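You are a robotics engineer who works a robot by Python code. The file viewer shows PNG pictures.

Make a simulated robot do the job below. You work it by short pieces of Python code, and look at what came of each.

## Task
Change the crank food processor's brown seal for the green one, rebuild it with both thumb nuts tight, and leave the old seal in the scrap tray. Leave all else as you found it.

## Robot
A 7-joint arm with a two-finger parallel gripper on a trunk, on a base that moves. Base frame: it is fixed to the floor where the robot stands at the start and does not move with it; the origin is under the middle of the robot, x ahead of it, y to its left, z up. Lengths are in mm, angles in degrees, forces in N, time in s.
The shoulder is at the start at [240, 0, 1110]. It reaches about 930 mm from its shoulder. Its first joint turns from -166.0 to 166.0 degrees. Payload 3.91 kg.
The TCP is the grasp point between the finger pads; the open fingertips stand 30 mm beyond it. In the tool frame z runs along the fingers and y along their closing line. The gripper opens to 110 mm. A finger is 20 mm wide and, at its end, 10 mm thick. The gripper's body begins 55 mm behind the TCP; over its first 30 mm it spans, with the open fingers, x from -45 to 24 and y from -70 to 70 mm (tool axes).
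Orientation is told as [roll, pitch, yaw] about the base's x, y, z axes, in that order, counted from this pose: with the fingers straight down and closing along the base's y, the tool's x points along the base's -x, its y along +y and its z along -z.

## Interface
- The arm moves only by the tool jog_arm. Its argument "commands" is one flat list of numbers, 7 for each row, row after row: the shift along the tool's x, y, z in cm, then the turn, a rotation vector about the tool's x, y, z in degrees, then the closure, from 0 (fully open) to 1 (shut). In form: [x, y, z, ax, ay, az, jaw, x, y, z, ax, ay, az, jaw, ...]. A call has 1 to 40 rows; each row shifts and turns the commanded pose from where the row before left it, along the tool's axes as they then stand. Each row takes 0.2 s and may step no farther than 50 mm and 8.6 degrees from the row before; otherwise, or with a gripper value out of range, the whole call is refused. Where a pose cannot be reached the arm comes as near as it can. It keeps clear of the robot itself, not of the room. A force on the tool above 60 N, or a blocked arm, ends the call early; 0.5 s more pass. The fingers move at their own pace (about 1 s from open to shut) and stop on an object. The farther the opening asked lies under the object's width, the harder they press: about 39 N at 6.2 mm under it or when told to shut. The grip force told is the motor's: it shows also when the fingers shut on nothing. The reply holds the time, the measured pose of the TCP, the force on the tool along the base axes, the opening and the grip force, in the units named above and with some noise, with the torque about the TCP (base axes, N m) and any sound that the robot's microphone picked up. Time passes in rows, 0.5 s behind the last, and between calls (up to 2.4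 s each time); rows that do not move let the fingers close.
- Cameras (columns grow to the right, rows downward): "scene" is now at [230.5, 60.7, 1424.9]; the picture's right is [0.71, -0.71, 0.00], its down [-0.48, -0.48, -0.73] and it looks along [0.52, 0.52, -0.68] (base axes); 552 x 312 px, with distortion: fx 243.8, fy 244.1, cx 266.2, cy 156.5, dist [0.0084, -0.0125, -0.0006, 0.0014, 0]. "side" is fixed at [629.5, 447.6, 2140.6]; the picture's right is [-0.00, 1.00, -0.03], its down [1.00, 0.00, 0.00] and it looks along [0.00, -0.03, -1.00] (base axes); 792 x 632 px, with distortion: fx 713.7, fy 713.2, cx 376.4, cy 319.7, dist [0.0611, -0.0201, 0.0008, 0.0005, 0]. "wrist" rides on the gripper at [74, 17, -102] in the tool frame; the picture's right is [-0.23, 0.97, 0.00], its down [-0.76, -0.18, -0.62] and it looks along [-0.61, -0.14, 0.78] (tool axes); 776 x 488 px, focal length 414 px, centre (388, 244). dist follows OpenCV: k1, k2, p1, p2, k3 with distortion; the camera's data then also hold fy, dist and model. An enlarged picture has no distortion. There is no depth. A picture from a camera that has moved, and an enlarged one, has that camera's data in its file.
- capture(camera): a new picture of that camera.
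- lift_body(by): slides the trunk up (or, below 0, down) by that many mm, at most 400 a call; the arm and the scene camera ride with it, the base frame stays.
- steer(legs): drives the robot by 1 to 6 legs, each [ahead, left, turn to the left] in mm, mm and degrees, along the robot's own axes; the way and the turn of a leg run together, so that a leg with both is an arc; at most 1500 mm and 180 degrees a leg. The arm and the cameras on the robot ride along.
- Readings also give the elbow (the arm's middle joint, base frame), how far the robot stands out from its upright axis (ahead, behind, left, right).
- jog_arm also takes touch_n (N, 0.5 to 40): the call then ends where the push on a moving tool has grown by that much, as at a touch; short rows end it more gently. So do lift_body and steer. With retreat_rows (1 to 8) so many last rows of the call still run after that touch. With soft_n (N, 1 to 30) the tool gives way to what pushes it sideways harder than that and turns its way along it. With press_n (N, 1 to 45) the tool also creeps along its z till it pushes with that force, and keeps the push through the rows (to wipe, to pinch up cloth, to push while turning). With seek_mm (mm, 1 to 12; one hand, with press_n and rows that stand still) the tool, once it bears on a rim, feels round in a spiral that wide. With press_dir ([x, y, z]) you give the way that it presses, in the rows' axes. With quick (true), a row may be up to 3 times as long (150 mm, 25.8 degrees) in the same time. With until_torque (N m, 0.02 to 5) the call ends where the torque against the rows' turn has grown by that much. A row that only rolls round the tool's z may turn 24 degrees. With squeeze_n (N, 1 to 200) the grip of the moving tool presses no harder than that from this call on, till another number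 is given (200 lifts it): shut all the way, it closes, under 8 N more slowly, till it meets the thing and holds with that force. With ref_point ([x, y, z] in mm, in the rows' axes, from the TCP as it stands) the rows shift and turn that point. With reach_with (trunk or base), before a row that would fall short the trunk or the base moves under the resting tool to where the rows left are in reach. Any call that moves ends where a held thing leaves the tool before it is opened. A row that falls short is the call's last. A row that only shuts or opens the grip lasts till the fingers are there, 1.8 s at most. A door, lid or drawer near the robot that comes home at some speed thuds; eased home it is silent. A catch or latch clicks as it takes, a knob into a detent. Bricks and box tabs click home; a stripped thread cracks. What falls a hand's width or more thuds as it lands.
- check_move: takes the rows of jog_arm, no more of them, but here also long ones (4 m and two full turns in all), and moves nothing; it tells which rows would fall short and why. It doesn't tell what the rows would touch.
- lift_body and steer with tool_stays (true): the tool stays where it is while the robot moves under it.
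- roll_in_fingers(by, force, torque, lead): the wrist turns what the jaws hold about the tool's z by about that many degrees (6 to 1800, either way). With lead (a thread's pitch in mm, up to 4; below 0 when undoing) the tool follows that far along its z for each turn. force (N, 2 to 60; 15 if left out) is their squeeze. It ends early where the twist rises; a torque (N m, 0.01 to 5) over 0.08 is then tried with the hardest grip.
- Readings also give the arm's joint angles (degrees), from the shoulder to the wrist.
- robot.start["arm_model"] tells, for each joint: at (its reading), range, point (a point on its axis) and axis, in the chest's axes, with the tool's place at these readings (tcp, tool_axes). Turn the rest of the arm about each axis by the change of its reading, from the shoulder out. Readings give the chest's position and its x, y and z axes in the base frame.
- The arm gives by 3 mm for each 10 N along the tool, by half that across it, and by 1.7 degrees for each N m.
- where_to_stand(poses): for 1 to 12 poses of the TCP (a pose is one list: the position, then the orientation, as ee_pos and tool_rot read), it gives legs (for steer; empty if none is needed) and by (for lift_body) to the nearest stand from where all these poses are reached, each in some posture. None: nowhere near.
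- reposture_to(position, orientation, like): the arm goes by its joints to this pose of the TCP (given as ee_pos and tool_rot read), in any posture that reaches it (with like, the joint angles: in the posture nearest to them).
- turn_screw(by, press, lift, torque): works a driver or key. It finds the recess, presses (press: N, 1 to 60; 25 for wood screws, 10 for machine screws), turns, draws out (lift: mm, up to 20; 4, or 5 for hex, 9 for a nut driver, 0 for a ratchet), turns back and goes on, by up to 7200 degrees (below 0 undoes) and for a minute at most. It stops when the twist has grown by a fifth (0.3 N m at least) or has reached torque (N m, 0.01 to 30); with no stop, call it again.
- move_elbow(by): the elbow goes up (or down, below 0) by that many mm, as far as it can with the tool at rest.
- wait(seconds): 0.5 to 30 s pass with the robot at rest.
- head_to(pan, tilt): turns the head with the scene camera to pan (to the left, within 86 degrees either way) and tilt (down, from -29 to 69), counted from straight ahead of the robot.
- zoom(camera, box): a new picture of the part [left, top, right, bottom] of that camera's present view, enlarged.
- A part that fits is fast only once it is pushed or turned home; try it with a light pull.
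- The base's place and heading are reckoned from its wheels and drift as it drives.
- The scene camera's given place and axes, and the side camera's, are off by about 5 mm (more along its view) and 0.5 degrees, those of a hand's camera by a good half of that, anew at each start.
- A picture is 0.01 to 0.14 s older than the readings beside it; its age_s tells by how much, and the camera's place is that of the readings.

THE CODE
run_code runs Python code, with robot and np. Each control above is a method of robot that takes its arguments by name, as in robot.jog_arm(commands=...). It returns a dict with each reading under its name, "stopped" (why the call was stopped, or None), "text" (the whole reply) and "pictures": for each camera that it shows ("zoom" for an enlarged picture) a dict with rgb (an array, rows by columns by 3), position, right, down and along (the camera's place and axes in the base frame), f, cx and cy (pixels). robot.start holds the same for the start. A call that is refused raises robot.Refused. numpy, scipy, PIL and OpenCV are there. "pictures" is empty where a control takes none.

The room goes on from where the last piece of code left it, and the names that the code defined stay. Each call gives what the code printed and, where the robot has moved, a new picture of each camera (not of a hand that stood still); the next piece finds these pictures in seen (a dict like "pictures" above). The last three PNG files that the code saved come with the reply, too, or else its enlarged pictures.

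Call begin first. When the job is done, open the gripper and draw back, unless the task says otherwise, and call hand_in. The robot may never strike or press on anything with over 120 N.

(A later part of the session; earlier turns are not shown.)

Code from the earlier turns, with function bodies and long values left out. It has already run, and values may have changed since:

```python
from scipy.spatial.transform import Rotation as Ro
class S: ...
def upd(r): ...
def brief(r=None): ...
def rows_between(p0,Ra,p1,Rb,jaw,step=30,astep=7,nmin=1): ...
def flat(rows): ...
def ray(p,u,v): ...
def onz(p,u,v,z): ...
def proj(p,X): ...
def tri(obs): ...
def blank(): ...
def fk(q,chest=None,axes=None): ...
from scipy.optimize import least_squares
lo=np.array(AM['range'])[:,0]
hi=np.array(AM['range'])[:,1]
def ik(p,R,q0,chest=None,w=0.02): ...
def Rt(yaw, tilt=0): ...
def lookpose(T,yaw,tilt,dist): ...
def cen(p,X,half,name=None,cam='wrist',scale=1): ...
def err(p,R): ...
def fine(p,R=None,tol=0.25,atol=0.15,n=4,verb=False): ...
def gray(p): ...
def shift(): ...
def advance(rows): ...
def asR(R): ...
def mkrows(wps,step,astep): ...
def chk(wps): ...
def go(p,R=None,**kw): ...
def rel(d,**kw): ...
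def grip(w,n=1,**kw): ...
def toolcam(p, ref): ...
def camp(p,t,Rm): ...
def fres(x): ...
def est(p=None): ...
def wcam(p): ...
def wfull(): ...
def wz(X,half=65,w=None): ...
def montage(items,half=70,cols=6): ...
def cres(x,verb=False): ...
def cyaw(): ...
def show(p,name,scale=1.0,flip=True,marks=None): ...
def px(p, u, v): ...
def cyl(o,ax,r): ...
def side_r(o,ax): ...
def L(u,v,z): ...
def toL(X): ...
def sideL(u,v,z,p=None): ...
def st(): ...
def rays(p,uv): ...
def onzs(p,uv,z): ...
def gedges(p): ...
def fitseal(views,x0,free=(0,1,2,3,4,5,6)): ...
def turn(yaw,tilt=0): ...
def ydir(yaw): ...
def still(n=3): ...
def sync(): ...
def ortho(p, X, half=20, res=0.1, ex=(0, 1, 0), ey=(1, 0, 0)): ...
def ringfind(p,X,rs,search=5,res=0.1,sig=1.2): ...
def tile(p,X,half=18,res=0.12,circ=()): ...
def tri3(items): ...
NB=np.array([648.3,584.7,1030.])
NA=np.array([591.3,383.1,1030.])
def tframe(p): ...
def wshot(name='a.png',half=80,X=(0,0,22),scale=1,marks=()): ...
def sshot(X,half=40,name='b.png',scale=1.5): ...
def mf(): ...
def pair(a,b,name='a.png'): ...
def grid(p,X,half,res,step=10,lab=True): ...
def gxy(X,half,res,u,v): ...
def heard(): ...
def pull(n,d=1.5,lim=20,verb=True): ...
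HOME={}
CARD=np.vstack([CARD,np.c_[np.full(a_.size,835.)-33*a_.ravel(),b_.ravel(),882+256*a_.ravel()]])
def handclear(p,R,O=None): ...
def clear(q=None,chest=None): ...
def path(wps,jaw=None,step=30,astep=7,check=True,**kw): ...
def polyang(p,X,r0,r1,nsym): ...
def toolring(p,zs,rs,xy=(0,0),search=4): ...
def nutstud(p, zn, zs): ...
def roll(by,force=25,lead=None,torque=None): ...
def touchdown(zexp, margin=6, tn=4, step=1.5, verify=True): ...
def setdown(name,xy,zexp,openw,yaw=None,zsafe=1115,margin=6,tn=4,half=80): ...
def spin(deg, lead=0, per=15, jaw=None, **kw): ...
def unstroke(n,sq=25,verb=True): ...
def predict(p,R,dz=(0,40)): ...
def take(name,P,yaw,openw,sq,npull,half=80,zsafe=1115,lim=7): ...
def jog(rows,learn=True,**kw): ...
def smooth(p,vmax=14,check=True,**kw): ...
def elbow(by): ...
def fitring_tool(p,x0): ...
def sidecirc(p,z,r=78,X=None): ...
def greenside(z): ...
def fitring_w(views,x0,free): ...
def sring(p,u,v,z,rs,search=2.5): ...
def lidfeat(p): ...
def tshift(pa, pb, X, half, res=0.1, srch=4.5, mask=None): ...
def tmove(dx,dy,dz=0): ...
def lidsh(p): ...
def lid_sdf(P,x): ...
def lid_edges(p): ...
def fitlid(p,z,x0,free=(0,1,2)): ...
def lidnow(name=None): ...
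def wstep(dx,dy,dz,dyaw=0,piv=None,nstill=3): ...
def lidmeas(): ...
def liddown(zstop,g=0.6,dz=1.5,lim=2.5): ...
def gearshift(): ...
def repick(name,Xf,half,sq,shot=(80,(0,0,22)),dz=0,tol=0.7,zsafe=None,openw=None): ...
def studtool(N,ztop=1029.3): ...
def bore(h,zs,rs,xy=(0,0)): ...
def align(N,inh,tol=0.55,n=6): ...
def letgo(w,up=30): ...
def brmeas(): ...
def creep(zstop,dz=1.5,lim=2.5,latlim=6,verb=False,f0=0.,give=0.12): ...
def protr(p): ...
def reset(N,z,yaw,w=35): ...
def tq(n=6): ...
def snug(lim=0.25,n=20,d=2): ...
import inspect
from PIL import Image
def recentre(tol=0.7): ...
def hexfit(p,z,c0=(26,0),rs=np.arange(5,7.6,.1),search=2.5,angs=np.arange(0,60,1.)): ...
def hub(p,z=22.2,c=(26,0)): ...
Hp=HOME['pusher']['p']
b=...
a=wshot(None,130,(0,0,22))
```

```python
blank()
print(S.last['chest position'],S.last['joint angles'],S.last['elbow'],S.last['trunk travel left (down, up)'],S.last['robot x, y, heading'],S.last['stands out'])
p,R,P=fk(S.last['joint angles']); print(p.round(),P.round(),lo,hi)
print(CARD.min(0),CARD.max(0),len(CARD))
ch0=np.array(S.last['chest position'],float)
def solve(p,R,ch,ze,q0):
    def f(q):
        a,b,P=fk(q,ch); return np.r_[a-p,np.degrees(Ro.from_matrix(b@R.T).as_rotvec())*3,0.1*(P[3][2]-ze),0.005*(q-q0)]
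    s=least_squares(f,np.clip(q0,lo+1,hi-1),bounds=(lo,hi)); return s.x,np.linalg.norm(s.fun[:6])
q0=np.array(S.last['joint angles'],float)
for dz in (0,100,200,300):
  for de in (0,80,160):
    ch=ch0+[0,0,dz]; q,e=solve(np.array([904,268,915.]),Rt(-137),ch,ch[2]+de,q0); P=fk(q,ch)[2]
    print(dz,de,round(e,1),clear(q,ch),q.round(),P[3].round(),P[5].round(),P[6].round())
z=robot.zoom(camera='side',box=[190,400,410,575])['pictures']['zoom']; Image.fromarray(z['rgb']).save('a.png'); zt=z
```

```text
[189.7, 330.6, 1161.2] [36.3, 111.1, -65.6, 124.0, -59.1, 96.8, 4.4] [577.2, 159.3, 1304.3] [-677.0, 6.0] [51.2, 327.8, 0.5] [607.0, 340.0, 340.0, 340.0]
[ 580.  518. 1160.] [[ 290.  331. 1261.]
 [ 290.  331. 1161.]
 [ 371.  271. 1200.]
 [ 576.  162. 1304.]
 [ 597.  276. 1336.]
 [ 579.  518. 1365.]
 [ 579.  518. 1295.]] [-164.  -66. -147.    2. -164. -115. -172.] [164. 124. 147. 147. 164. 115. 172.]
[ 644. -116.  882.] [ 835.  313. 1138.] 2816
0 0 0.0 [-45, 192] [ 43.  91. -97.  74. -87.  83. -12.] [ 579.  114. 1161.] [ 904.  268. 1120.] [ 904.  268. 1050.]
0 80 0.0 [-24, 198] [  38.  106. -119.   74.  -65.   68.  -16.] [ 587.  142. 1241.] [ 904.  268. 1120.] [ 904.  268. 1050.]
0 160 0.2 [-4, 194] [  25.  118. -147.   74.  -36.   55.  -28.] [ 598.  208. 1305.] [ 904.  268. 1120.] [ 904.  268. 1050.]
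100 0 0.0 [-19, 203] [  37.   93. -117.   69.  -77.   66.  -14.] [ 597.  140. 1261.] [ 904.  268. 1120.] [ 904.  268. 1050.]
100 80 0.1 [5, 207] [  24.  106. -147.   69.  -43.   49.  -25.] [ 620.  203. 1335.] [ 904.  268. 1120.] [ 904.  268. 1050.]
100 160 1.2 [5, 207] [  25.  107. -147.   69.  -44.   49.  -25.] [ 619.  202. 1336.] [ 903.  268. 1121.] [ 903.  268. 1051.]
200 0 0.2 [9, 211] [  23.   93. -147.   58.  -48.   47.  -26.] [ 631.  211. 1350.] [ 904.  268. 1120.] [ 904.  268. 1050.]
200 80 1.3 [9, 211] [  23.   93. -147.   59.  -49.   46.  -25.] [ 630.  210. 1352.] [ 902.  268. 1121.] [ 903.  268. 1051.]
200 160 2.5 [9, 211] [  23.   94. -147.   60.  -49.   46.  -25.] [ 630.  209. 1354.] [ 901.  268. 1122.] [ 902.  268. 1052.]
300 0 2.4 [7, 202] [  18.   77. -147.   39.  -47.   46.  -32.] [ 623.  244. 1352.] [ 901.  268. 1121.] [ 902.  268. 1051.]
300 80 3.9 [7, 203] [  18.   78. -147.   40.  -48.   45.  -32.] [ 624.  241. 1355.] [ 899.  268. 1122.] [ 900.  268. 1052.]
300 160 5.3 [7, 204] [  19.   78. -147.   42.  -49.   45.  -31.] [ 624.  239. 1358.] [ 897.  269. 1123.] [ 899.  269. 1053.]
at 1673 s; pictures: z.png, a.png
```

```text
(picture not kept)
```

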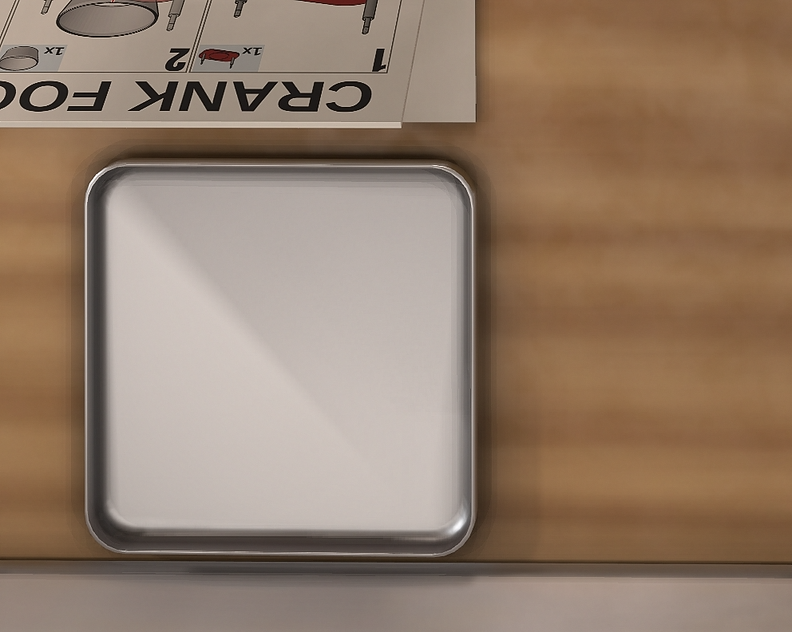

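```python
blank()
AX0=np.array(S.last['chest axes'],float); B0=np.array(S.last['robot x, y, heading'],float)
def stand(x,y,h,dz):
    Rz=Ro.from_euler('z',h-B0[2],degrees=True).as_matrix(); ch=Rz@(ch0-[B0[0],B0[1],0])+[x,y,dz]; return ch,AX0@Rz.T
PROC=np.array([L(22,45,1073),L(-92,-49,1073),L(-62,0,1055),NA,NB,[581,517.5,1073],[641,382,1073]])
def clr(q,ch,ax):
    _,_,P=fk(q,ch,ax); up=P[1]+(P[2]-P[1])/np.linalg.norm(P[2]-P[1])*350
    segs=[(P[1],up,55),(up,P[3],70),(P[3],P[4],65),(P[4],P[5],50),(P[5],P[6],55)]; t=np.linspace(0,1,25)[:,None]
    return [round(min(np.min(np.linalg.norm((A+(B-A)*t)[:,None]-O[None],axis=2))-r for A,B,r in segs)) for O in (CARD,PROC)]
def solve2(p,R,ch,ax,ze,q0):
    def f(q):
        a,b,P=fk(q,ch,ax); return np.r_[a-p,np.degrees(Ro.from_matrix(b@R.T).as_rotvec())*3,0.05*(P[3][2]-ze),0.003*(q-q0)]
    s=least_squares(f,np.clip(q0,lo+1,hi-1),bounds=(lo,hi)); return s.x,np.linalg.norm(s.fun[:6])
qL=np.array([-35,95,100,75,80,70,0.])
TC=np.array([954,215.])
for nm,st_ in (('here',(51,328,.5)),('fwd',(150,380,0.5)),('fwd30',(150,380,30))):
  for yaw,sg in ((0,-1),(15,-1),(-140,1)):
    p=np.r_[TC-sg*73.4*Rt(yaw)[:2,1],916]
    for dz in (0,120):
        ch,ax=stand(*st_,dz); out=[]
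        best=None
        for q7 in (-120,0,120):
            q,e=solve2(p,Rt(yaw),ch,ax,ch[2]+20,np.r_[qL[:6],q7])
            if best is None or e<best[1]: best=(q,e)
        q,e=best; P=fk(q,ch,ax)[2]
        print(nm,yaw,p.round(),dz,round(e,1),clr(q,ch,ax),q.round(),P[3].round())
```

```text
here 0 [954. 288. 916.] 0 0.0 [9, 54] [-23.  95. 106.  57.  77.  79. 149.] [ 633.  444. 1181.]
here 0 [954. 288. 916.] 120 0.0 [24, 147] [-10.  97. 147.  49.  40.  57. 160.] [ 649.  373. 1295.]
here 15 [935. 286. 916.] 0 0.0 [5, 51] [-27.  95. 104.  64.  80.  79. 130.] [ 626.  463. 1181.]
here 15 [935. 286. 916.] 120 0.0 [18, 146] [-15.  97. 138.  57.  52.  57. 138.] [ 644.  402. 1301.]
here -140 [907. 271. 916.] 0 0.0 [-11, 46] [-30.  94. 102.  73.  82.  80. -82.] [ 618.  481. 1181.]
here -140 [907. 271. 916.] 120 0.0 [3, 140] [-20.  97. 130.  67.  65.  58. -76.] [ 637.  431. 1301.]
fwd 0 [954. 288. 916.] 0 0.0 [55, 51] [-33.  94. 100.  86.  85.  80. 128.] [ 710.  548. 1181.]
fwd 0 [954. 288. 916.] 120 0.0 [61, 181] [-24.  96. 123.  80.  77.  59. 130.] [ 728.  506. 1301.]
fwd 15 [935. 286. 916.] 0 0.0 [44, 50] [-34.  94. 100.  91.  86.  80. 110.] [ 704.  558. 1181.]
fwd 15 [935. 286. 916.] 120 0.0 [49, 179] [-27.  96. 122.  85.  80.  59. 111.] [ 724.  518. 1301.]
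fwd -140 [907. 271. 916.] 0 0.0 [20, 50] [ -35.   94.  100.   97.   87.   80. -101.] [ 702.  563. 1181.]
fwd -140 [907. 271. 916.] 120 0.0 [27, 178] [ -28.   96.  121.   91.   84.   59. -100.] [ 721.  524. 1301.]
fwd30 0 [954. 288. 916.] 0 0.0 [57, 56] [ 16.  94. 103.  68.  81.  80. 127.] [ 714.  552. 1181.]
fwd30 0 [954. 288. 916.] 120 0.0 [57, 179] [ 26.  97. 133.  62.  59.  57. 133.] [ 717.  494. 1301.]
fwd30 15 [935. 286. 916.] 0 0.0 [46, 59] [ 14.  94. 102.  74.  82.  80. 108.] [ 712.  564. 1181.]
fwd30 15 [935. 286. 916.] 120 0.0 [47, 178] [ 23.  97. 129.  68.  66.  58. 113.] [ 717.  512. 1301.]
fwd30 -140 [907. 271. 916.] 0 0.0 [23, 60] [  13.   94.  101.   80.   84.   80. -102.] [ 711.  569. 1181.]
fwd30 -140 [907. 271. 916.] 120 0.0 [26, 178] [ 22.  96. 126.  74.  72.  58. -99.] [ 717.  521. 1301.]
at 1673 s; pictures: z.png
```

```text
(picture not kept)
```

```python
blank()
qR=np.array([30,110,-130,75,-50,60,0.])
for st_ in ((165,395,0),(190,420,0),(190,420,30),(190,420,50),(190,420,70)):
  for yaw,sg in ((0,-1),(15,-1)):
    p=np.r_[TC-sg*73.4*Rt(yaw)[:2,1],916]; ch,ax=stand(*st_,0)
    for qq,des in ((qR,(20,140)),(qL,(20,100))):
      for de in des:
        best=None
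        for q7 in (-120,0,120):
            q,e=solve2(p,Rt(yaw),ch,ax,ch[2]+de,np.r_[qq[0]+st_[2],qq[1:6],q7])
            if best is None or e<best[1]-0.05: best=(q,e)
        q,e=best; P=fk(q,ch,ax)[2]
        print(st_,yaw,'R' if qq is qR else 'L',de,round(e,1),clr(q,ch,ax),q.round(),P[3].round())
```

```text
(165, 395, 0) 0 R 20 0.0 [-34, 147] [  55.   94. -100.   89.  -86.   80. -146.] [ 639.  122. 1181.]
(165, 395, 0) 0 R 140 0.0 [25, 164] [  44.  116. -128.   89.  -57.   57. -155.] [ 659.  182. 1301.]
(165, 395, 0) 0 L 20 0.0 [61, 49] [-33.  94. 100.  89.  86.  80. 124.] [ 725.  562. 1181.]
(165, 395, 0) 0 L 100 0.0 [60, 99] [-28. 109. 117.  89.  69.  65. 128.] [ 724.  530. 1261.]
(165, 395, 0) 15 R 20 0.0 [-39, 151] [  57.   94. -100.   94.  -86.   80. -160.] [ 625.  110. 1181.]
(165, 395, 0) 15 R 140 0.0 [15, 166] [  48.  116. -125.   94.  -61.   57. -167.] [ 645.  166. 1301.]
(165, 395, 0) 15 L 20 0.0 [49, 49] [-35.  94. 100.  94.  86.  80. 106.] [ 720.  570. 1181.]
(165, 395, 0) 15 L 100 0.0 [48, 97] [-30. 108. 115.  94.  71.  65. 109.] [ 720.  541. 1261.]
(190, 420, 0) 0 R 20 0.0 [-35, 131] [  60.   94. -100.   94.  -86.   80. -147.] [ 637.  126. 1181.]
(190, 420, 0) 0 R 140 0.0 [24, 143] [  51.  116. -125.   94.  -61.   57. -154.] [ 660.  180. 1301.]
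(190, 420, 0) 0 L 20 0.0 [70, 46] [-32.  94. 100.  94.  86.  80. 119.] [ 752.  582. 1181.]
(190, 420, 0) 0 L 100 0.0 [69, 86] [-28. 108. 115.  94.  71.  65. 122.] [ 750.  553. 1261.]
(190, 420, 0) 15 R 20 0.0 [-39, 134] [  63.   94.  -99.   98.  -87.   80. -161.] [ 622.  116. 1181.]
(190, 420, 0) 15 R 140 0.0 [14, 145] [  54.  116. -122.   98.  -64.   58. -167.] [ 645.  167. 1301.]
(190, 420, 0) 15 L 20 0.0 [57, 46] [-34.  94.  99.  98.  87.  80. 101.] [ 748.  590. 1181.]
(190, 420, 0) 15 L 100 0.0 [56, 86] [-29. 108. 113.  98.  73.  66. 104.] [ 747.  561. 1261.]
(190, 420, 30) 0 R 20 0.0 [-38, 111] [  91.   94. -102.   75.  -83.   80. -167.] [ 600.  242. 1181.]
(190, 420, 30) 0 R 140 0.5 [1, 131] [  84.  109. -124.   75.  -60.   64. -172.] [ 620.  274. 1260.]
(190, 420, 30) 0 L 20 0.0 [71, 64] [ 17.  94. 102.  75.  83.  80. 118.] [ 755.  584. 1181.]
(190, 420, 30) 0 L 100 0.0 [67, 94] [ 24. 109. 125.  75.  60.  64. 124.] [ 744.  547. 1261.]
(190, 420, 30) 15 R 20 1.0 [0, 135] [  86.  112. -127.   80.  -57.   61.  172.] [ 610.  273. 1278.]
(190, 420, 30) 15 R 140 0.0 [10, 136] [  81.  117. -136.   80.  -48.   56.  168.] [ 621.  294. 1301.]
(190, 420, 30) 15 L 20 0.0 [58, 66] [ 16.  94. 101.  80.  84.  80. 100.] [ 753.  593. 1181.]
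(190, 420, 30) 15 L 100 0.0 [55, 95] [ 22. 109. 121.  80.  63.  65. 105.] [ 743.  559. 1261.]
(190, 420, 50) 0 R 20 0.3 [-21, 68] [  96.  101. -126.   47.  -57.   73.  172.] [ 611.  366. 1207.]
(190, 420, 50) 0 R 140 0.4 [-3, 93] [  89.  107. -147.   47.  -35.   67.  166.] [ 626.  392. 1236.]
(190, 420, 50) 0 L 20 0.0 [50, 72] [ 55.  95. 111.  47.  72.  79. 131.] [ 698.  536. 1181.]
(190, 420, 50) 0 L 100 0.1 [37, 103] [ 64. 107. 147.  47.  35.  67. 140.] [ 680.  495. 1235.]
(190, 420, 50) 15 R 20 0.0 [-41, 57] [ 104.   95. -107.   54.  -76.   79.  163.] [ 581.  332. 1181.]
(190, 420, 50) 15 R 140 0.2 [-5, 108] [  92.  110. -147.   54.  -35.   64.  152.] [ 612.  381. 1255.]
(190, 420, 50) 15 L 20 0.0 [42, 77] [ 52.  95. 107.  54.  76.  79. 111.] [ 700.  555. 1181.]
(190, 420, 50) 15 L 100 0.0 [30, 115] [ 63. 110. 147.  54.  35.  64. 122.] [ 677.  501. 1255.]
(190, 420, 70) 0 R 20 31.0 [-8, 10] [ 101.   91. -142.   11.  -39.   74.  156.] [ 591.  477. 1141.]
(190, 420, 70) 0 R 140 31.0 [-8, 12] [ 101.   92. -145.   12.  -36.   74.  156.] [ 590.  476. 1143.]
(190, 420, 70) 0 L 20 31.0 [6, -9] [ 92.  85.  75.  11. 107.  80. 147.] [ 591.  477. 1141.]
(190, 420, 70) 0 L 100 31.0 [6, -14] [ 92.  85.  66.  11. 115.  81. 147.] [ 591.  477. 1141.]
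(190, 420, 70) 15 R 20 20.9 [-18, 12] [ 102.   91. -134.   11.  -47.   78.  141.] [ 588.  472. 1142.]
(190, 420, 70) 15 R 140 21.0 [-17, 16] [ 102.   92. -145.   13.  -36.   76.  140.] [ 587.  471. 1145.]
(190, 420, 70) 15 L 20 20.9 [-3, -8] [ 93.  85.  76.  11. 105.  83. 131.] [ 588.  473. 1141.]
(190, 420, 70) 15 L 100 20.9 [-4, -15] [ 93.  84.  60.  11. 121.  84. 132.] [ 588.  471. 1142.]
at 1673 s; pictures: z.png
```

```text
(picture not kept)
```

```python
blank()
go([S.cp[0],S.cp[1],1190],step=20); go([600,330,1190],Rt(-60)); print(S.last['joint angles'],S.last['elbow'],clear())
r=upd(robot.head_to(pan=-86,tilt=35)); print(r['head pan, tilt'])
z=robot.capture(camera='scene')['pictures']['scene']; Image.fromarray(z['rgb']).resize((1104,624),Image.LANCZOS).save('a.png')
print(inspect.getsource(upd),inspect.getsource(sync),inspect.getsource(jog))
```

```text
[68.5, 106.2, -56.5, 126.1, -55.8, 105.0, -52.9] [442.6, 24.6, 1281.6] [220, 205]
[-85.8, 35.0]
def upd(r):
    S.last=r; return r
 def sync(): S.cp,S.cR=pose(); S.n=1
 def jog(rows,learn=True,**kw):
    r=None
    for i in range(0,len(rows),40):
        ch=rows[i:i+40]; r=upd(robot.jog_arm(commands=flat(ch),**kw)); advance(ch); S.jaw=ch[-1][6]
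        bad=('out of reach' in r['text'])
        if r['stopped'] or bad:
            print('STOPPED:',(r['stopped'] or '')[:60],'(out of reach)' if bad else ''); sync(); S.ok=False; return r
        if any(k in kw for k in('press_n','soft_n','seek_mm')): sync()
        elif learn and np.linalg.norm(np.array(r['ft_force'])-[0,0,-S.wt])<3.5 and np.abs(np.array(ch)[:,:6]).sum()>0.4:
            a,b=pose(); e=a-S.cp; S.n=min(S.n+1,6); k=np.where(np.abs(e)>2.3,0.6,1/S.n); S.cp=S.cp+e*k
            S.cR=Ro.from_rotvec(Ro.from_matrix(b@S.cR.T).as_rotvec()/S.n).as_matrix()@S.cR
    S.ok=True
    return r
at 1678 s; pictures: scene, wrist, side, z.png, a.png
```

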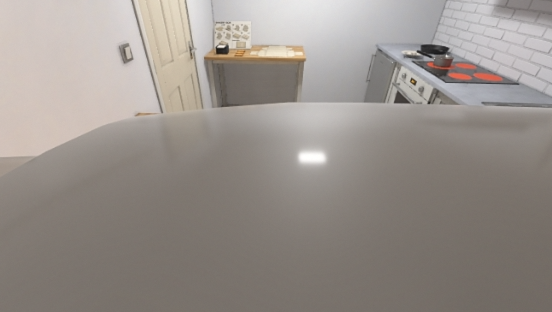

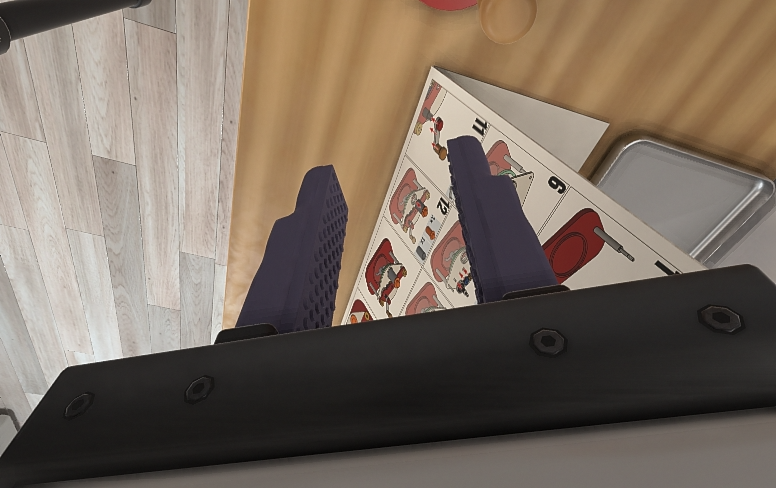

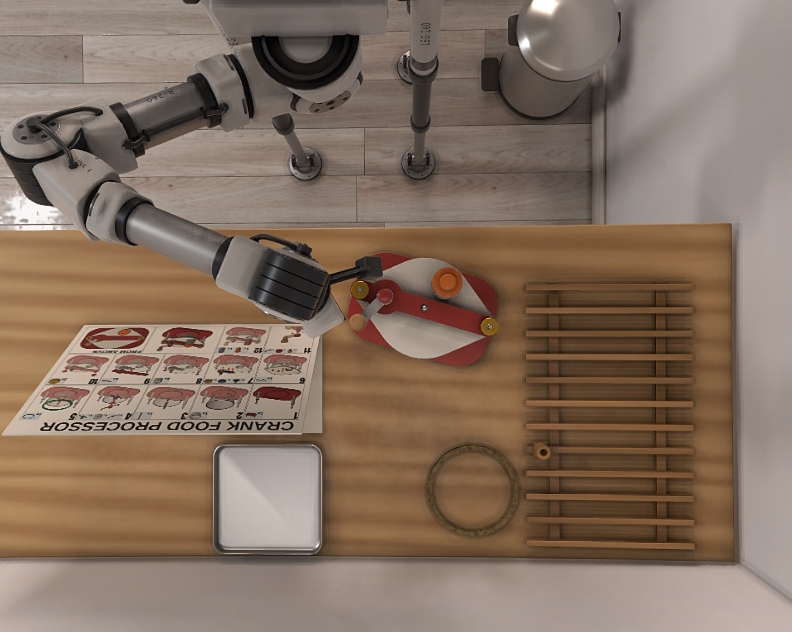

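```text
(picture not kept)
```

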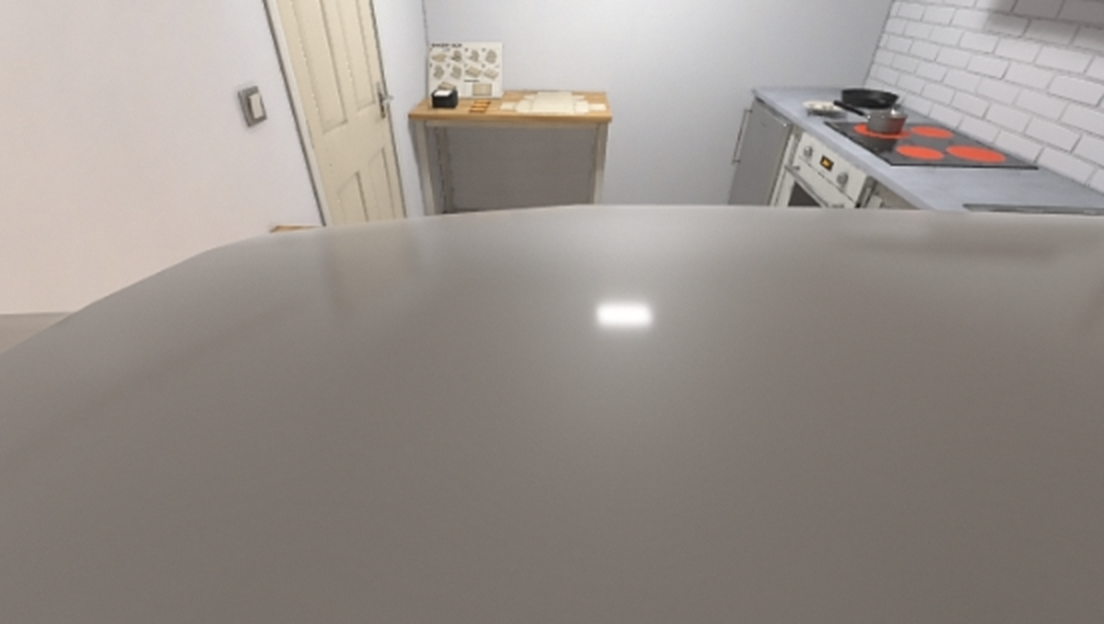

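```python
blank()
for uv in ((377.5,45),(452,104),(432,40),(551,100)):
    try: print(uv,onz(z,uv,900).round())
    except Exception as e: print(uv,onz(z,uv[0],uv[1],900).round())
```

```text
(377.5, 45) [ -860. -3012.   900.]
(452, 104) [ -785. -1232.   900.]
(432, 40) [-1667. -3402.   900.]
(551, 100) [-1467. -1357.   900.]
at 1678 s; pictures: z.png
```

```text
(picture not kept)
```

```python
blank()
upd(robot.head_to(pan=10,tilt=48))
r=upd(robot.steer(legs=[[-280,-15,0]])); sync(); print(r['stopped'],r['robot x, y, heading'],r['ee_pos'],r['tool_rot'],r['joint angles'])
ch=np.array(r['chest position'],float); ax=np.array(r['chest axes'],float); qn=np.array(r['joint angles'],float)
for dx,yaw in ((0,0),(30,0),(30,20),(30,-20)):
    pT=np.array([S.cp[0]+dx,S.cp[1],1150.]); q,e=solve2(pT,Rt(yaw),ch,ax,ch[2]+100,np.array([-60,105,60,125,60,100,60.]))
    Q=[fk(qn+(q-qn)*t) for t in np.linspace(0,1,21)]; T=np.array([a[0] for a in Q]); E=np.array([a[2][3] for a in Q])
    print(dx,yaw,round(e,1),q.round(),T.min(0).round(),T.max(0).round(),E.min(0).round(),E.max(0).round())
```

```text
None [-226.2, 314.9, 0.1] [325.1, 317.0, 1189.9] [0.0, 0.3, -59.7] [68.4, 106.3, -56.5, 126.1, -55.8, 105.0, -52.7]
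0 0 0.0 [-69. 103.  61. 130.  60. 102. 112.] [   6.  176. 1150.] [ 325.  444. 1345.] [ 166.   11. 1262.] [ 353.  629. 1289.]
30 0 0.0 [-66. 104.  64. 126.  63. 102. 115.] [   8.  161. 1150.] [ 355.  443. 1358.] [ 168.   11. 1262.] [ 353.  621. 1290.]
30 20 0.0 [-66. 104.  63. 126.  63. 102.  95.] [   8.  161. 1150.] [ 355.  443. 1358.] [ 168.   11. 1262.] [ 353.  621. 1290.]
30 -20 0.0 [-66. 104.  64. 126.  63. 102. 135.] [   8.  161. 1150.] [ 355.  443. 1358.] [ 168.   11. 1262.] [ 353.  621. 1290.]
at 1682 s; pictures: scene, wrist, side, z.png
```

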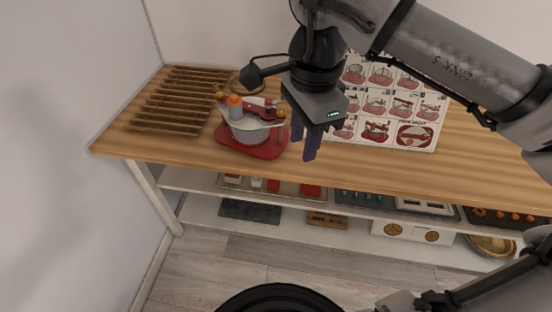

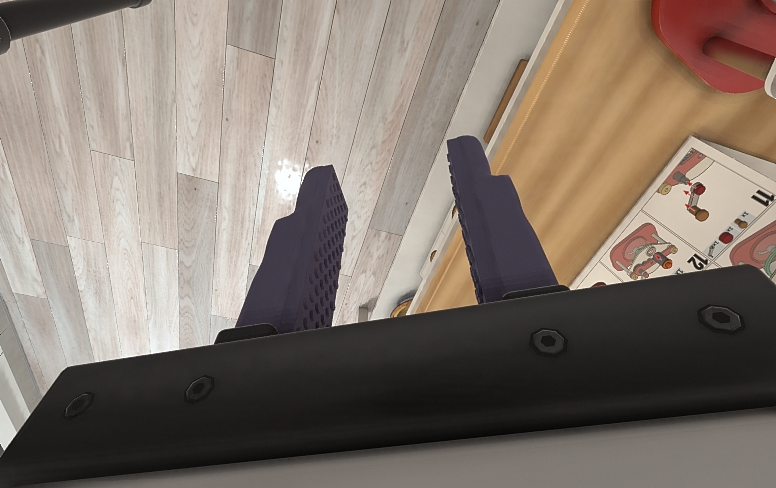

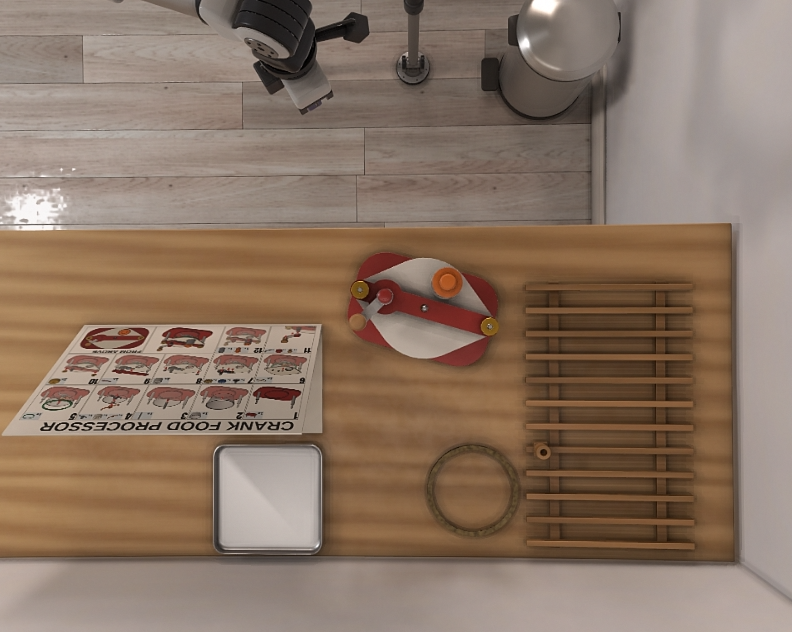

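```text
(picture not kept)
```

```python
blank()
z=robot.zoom(camera='scene',box=[195,80,305,165])['pictures']['zoom']; Image.fromarray(z['rgb']).resize((z['rgb'].shape[1]*2,z['rgb'].shape[0]*2),Image.LANCZOS).save('a.png')
try:
    r=upd(robot.reposture_to(position=[340,317,1170],orientation=[0,0,20],like=[-67,104,62,126,62,103,94])); sync()
    print(r['stopped'],r['ee_pos'],r['tool_rot'],r['joint angles'],r['elbow'],heard())
except robot.Refused as e: print('refused',e)
```

```text
refused it found no way there; nothing moved
at 1682 s; pictures: scene, wrist, side, z.png, a.png
```

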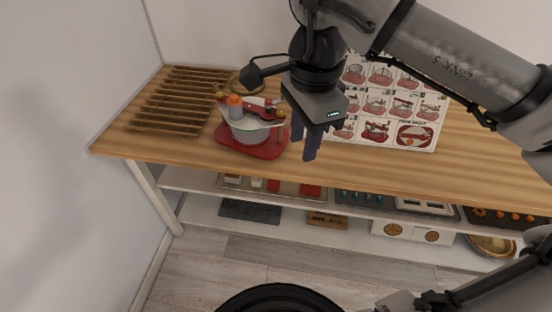

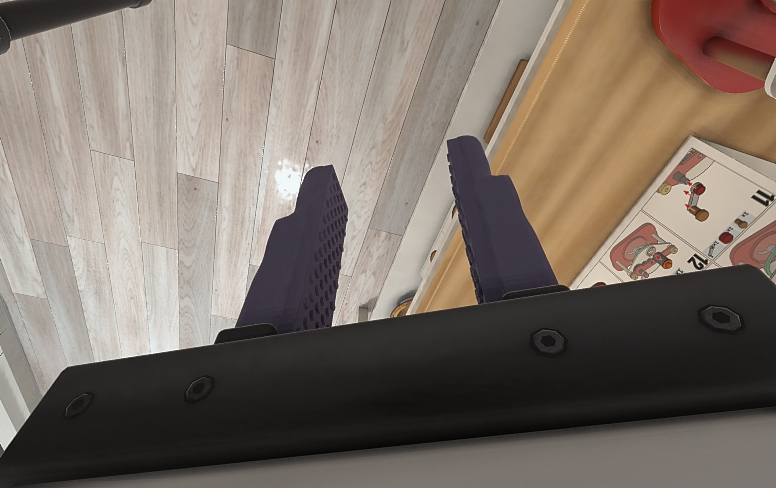

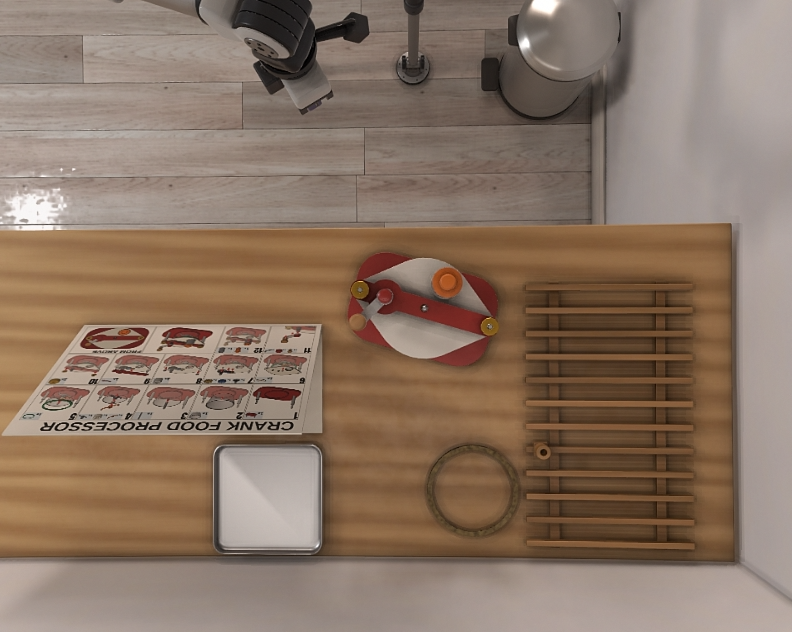

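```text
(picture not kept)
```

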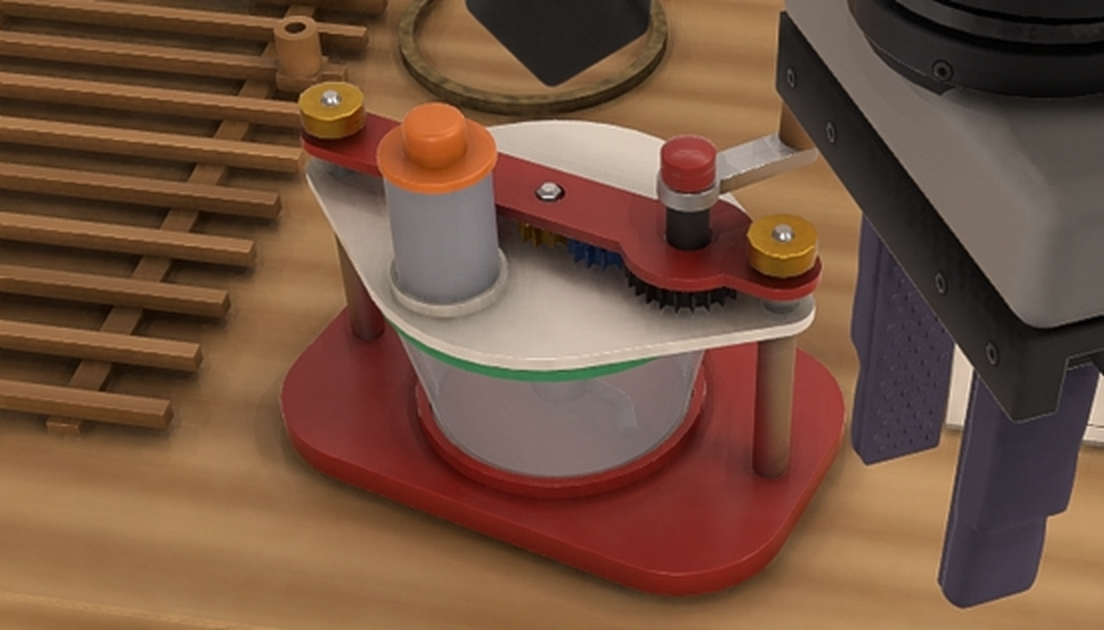

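```python
blank()
qn=np.array(S.last['joint angles'],float)
W=[qn,[62,104,-60,105,-55,85,-35],[45,98,-40,90,-35,55,-10],[25,92,-12,85,-10,35,15],[0,92,18,85,15,35,35],[-25,97,42,92,38,58,55],[-48,102,60,108,55,85,75],[-62,104,65,122,64,99,92]]
W=[np.array(w,float) for w in W]
def rpy(R): return Ro.from_matrix(R@Rt(0).T).as_euler('xyz',degrees=True)
print(rpy(fk(qn)[1]),S.last['tool_rot'])
for a,b in zip(W[:-1],W[1:]):
    Q=[fk(a+(b-a)*t) for t in np.linspace(0,1,11)]; T=np.array([x[0] for x in Q]); d=T[-1]-T[0]; d/=np.linalg.norm(d); dev=np.linalg.norm(np.cross(T-T[0],d),axis=1).max()
    print(T[-1].round(),rpy(Q[-1][1]).round(),'dev',round(dev),'sink',round(min(T[0,2],T[-1,2])-T[:,2].min()),'elbow',Q[-1][2][3].round(),'wrist',Q[-1][2][5].round(),min(clear(a+(b-a)*t) for t in (0,.5,1)),round(min(handclear(x[0],x[1]) for x in Q)),round(min(handclear(x[0],x[1],PROC) for x in Q)))
```

```text
[  0.02   0.34 -59.61] [0.0, 0.3, -59.7]
[ 456.  364. 1249.] [  8.  30. -89.] dev 8 sink 0 elbow [ 205.   27. 1266.] wrist [ 429.  262. 1425.] [374, 311] 311 207
[ 446.  456. 1525.] [-99.  74. 170.] dev 33 sink 0 elbow [ 281.   84. 1238.] wrist [ 441.  251. 1516.] [374, 311] 311 207
[ 350.  314. 1724.] [-157.   28.  169.] dev 44 sink 0 elbow [ 343.  173. 1209.] wrist [ 423.  217. 1559.] [349, 295] 438 400
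[ 325.  113. 1704.] [-174.   40. -132.] dev 42 sink 0 elbow [ 373.  307. 1208.] wrist [ 428.  197. 1548.] [322, 207] 548 535
[ 375.   29. 1489.] [-83.  61. -12.] dev 37 sink 0 elbow [ 344.  446. 1232.] wrist [ 438.  223. 1501.] [322, 207] 443 447
[ 417.  162. 1235.] [-26.  18.  31.] dev 27 sink 0 elbow [ 269.  556. 1254.] wrist [ 422.  268. 1410.] [381, 280] 342 296
[ 379.  291. 1153.] [-4.  0. 22.] dev 6 sink 0 elbow [ 203.  607. 1263.] wrist [ 375.  303. 1357.] [381, 280] 332 240
at 1682 s; pictures: z.png
```

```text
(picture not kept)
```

```python
blank()
for w in W[1:]:
    p,R,_=fk(w)
    try: r=upd(robot.reposture_to(position=p.round(1).tolist(),orientation=rpy(R).round(2).tolist(),like=w.tolist())); sync()
    except robot.Refused as e: print('refused',e); break
    print(r['stopped'],r['ee_pos'],r['joint angles'],r['elbow'],heard())
    if r['stopped'] or np.abs(np.array(r['joint angles'])-w).max()>35: break
```

```text
None [454.9, 364.2, 1249.6] [61.6, 103.5, -59.6, 104.8, -55.3, 85.7, -34.7] [208.3, 29.5, 1263.3] []
None [446.0, 455.3, 1524.7] [49.3, 101.6, -44.8, 90.3, -25.9, 52.0, -15.6] [259.9, 70.2, 1260.9] []
None [350.7, 313.3, 1724.2] [25.5, 92.4, -12.4, 84.6, -9.2, 35.2, 14.2] [342.5, 171.7, 1212.1] []
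None [322.2, 113.0, 1703.5] [0.8, 91.2, 17.1, 85.6, 17.4, 35.3, 33.3] [374.0, 305.6, 1206.6] []
None [374.7, 27.8, 1492.7] [-32.0, 104.2, 50.3, 92.1, 22.5, 53.0, 65.4] [320.2, 479.2, 1276.7] []
None [417.9, 162.6, 1239.1] [-51.1, 107.4, 63.5, 108.0, 49.9, 80.2, 78.8] [250.9, 558.8, 1288.6] []
None [377.7, 289.0, 1156.4] [-61.5, 103.6, 64.8, 121.8, 64.0, 99.5, 91.9] [205.9, 609.6, 1266.2] []
at 1692 s; pictures: scene, wrist, side, z.png
```

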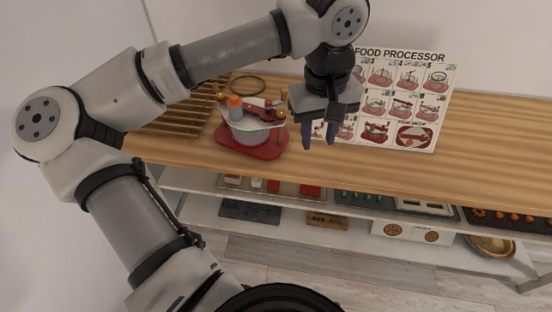

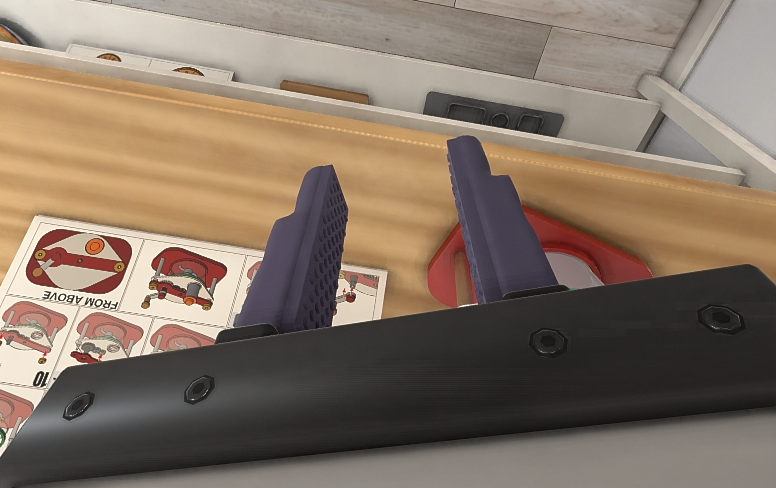

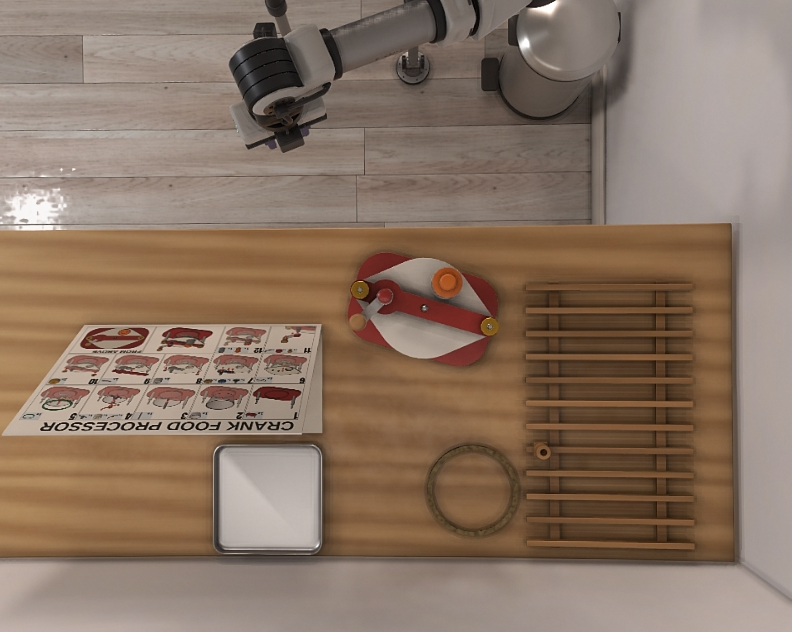

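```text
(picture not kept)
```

```python
blank()
go([370,440,1170],Rt(45)); print(S.last['joint angles'],S.last['elbow'])
r=upd(robot.steer(legs=[[280,0,0]])); sync(); print(r['stopped'],r['robot x, y, heading'],r['ee_pos'],clear())
b=np.array(r['robot x, y, heading']); r=upd(robot.steer(legs=[[165-b[0],395-b[1],0]])); sync(); print(r['stopped'],r['robot x, y, heading'],r['ee_pos'],r['tool_rot'],clear(),heard())
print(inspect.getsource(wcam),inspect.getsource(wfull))
```

```text
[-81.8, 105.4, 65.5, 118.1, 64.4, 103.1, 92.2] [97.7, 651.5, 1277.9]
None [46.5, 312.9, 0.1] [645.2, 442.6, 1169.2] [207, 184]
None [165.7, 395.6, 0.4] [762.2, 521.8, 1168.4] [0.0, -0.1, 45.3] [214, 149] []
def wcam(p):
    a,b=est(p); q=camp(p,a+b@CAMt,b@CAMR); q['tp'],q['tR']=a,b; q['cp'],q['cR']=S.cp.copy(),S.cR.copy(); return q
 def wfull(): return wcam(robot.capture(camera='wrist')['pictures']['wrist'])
at 1698 s; pictures: scene, wrist, side, z.png
```

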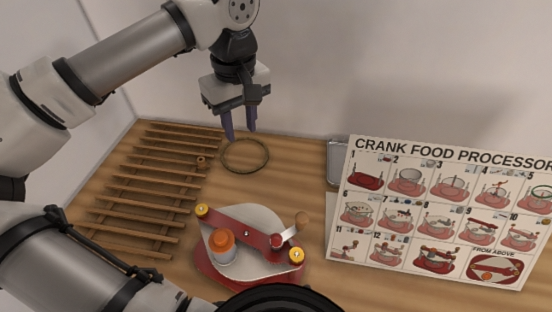

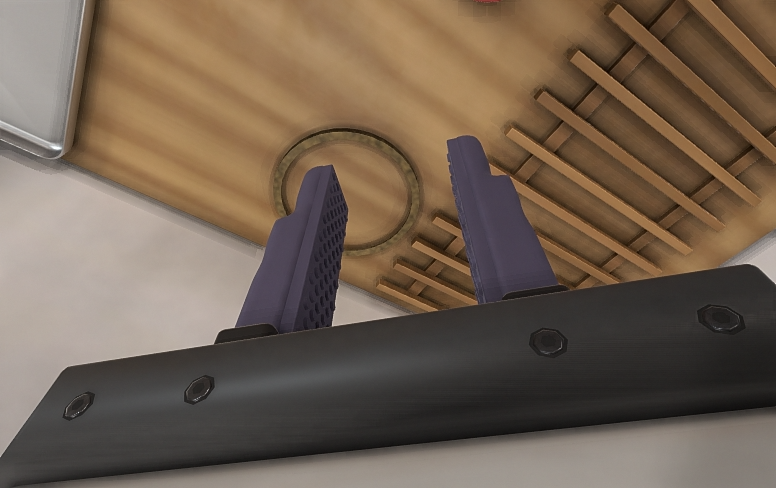

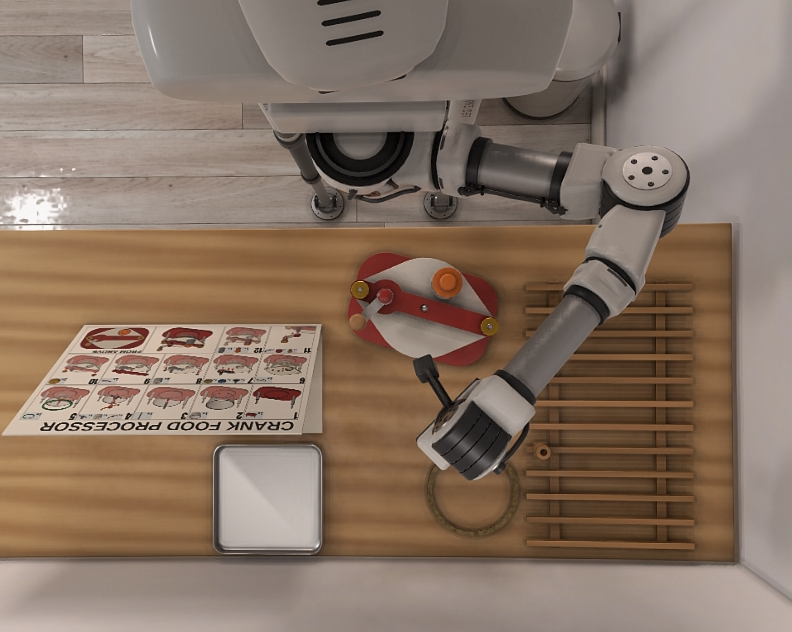

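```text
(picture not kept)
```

```python
blank()
go([880,560,1130],Rt(45)); go([890,560,1060],step=20); still(3); print(S.last['ee_pos'],S.last['elbow'],clear())
w1=wfull(); rc=ringfind(w1,np.array([934.5,571,886.]),np.arange(76,80,.3),20,res=.4); rc2=ringfind(w1,np.array([934.5,571,886.]),np.arange(67,72,.3),20,res=.4); print(rc,rc2)
Image.fromarray(ortho(w1,np.array([900,520,882.]),220,.5)).save('a.png')
Image.fromarray(ortho(seen['side'],np.array([900,520,882.]),220,.5)).save('b.png') if 'position' in seen['side'] else None
```

```text
[889.6, 560.5, 1059.2] [566.5, 718.0, 1222.9] [213, 114]
(array([934.1, 573.8, 886. ]), 78.99999999999997, 0.4230439198950026) (array([933.7, 573.8, 886. ]), 70.59999999999997, 0.6843935140488363)
at 1702 s; pictures: scene, wrist, side, z.png, a.png, b.png
```

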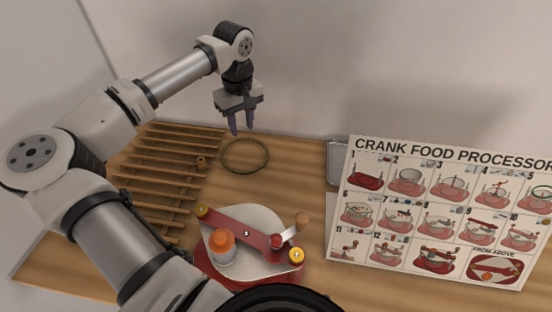

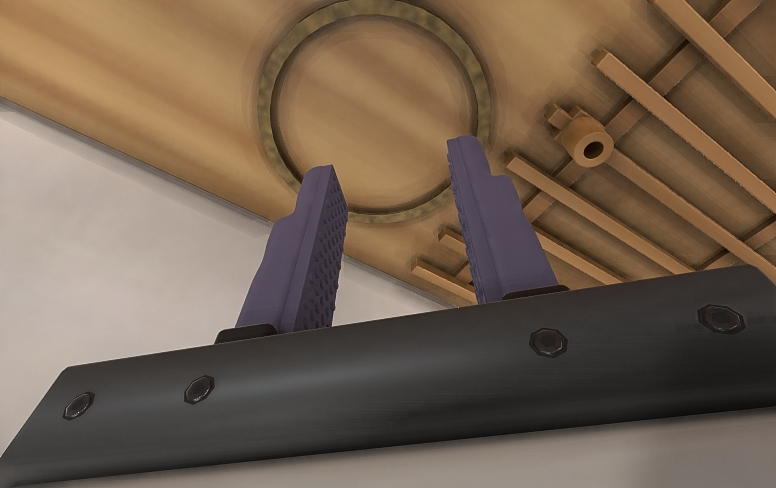

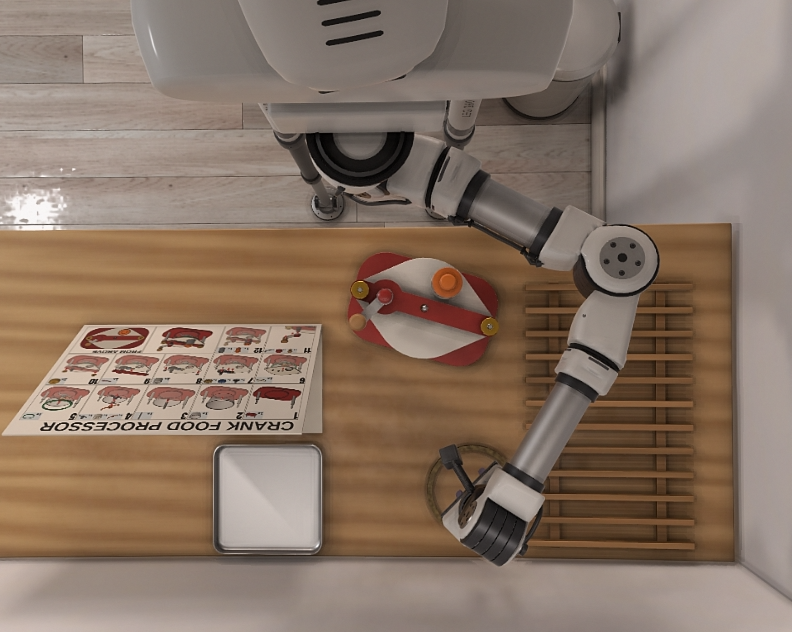

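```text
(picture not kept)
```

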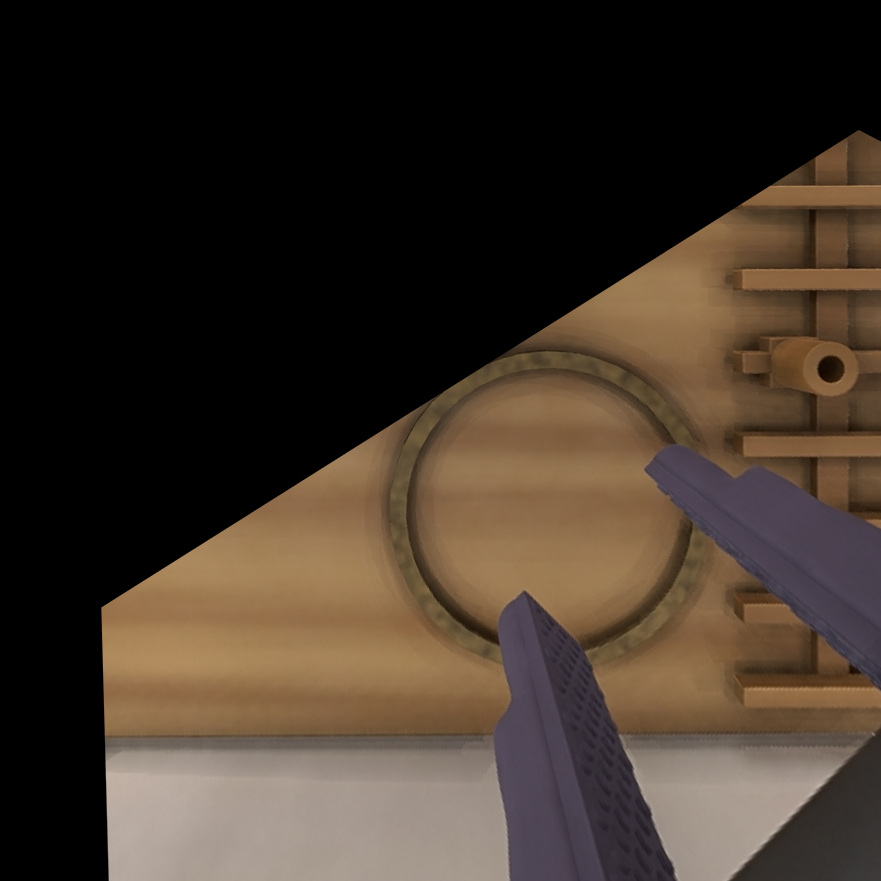

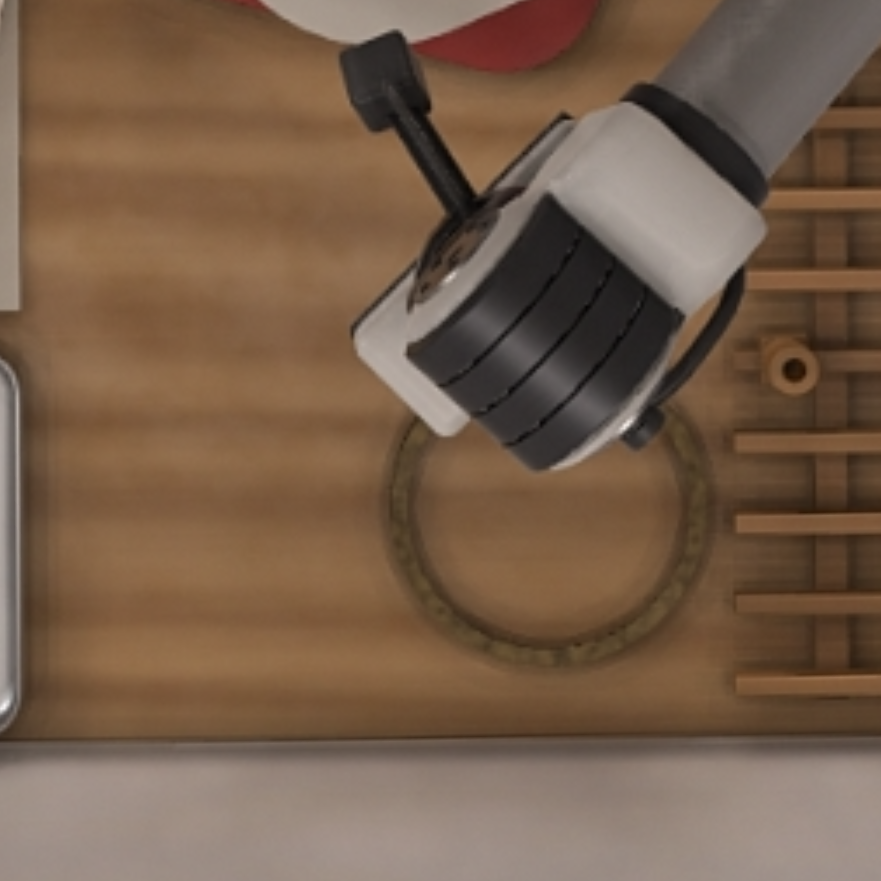

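```python
blank()
RC=np.array([933.9,573.8])
go([915,520,1030],Rt(20),step=20); go([945,470,985],Rt(0),step=20); still(2); print(S.last['ee_pos'],S.last['elbow'],S.last['joint angles'],clear(),handclear(S.cp,S.cR))
for y in (420,380,340):
    go([950,y,975],step=15); print(S.last['ee_pos'],S.last['elbow'],clear(),round(handclear(S.cp,S.cR)))
still(2); w2=wfull()
Image.fromarray(ortho(w2,np.array([950,240,882.]),140,.35)).save('a.png')
```

```text
[942.8, 469.1, 984.8] [644.4, 669.5, 1176.4] [-54.2, 92.1, 88.1, 94.1, 88.2, 91.7, 140.5] [154, 69] 126.01722624619269
[950.7, 419.0, 974.6] [667.1, 644.5, 1173.3] [124, 57] 98
[949.2, 380.2, 974.5] [685.8, 627.4, 1172.7] [103, 51] 61
[951.1, 339.1, 974.8] [706.3, 604.7, 1175.0] [90, 46] 28
at 1709 s; pictures: scene, wrist, side, z.png, a.png
```

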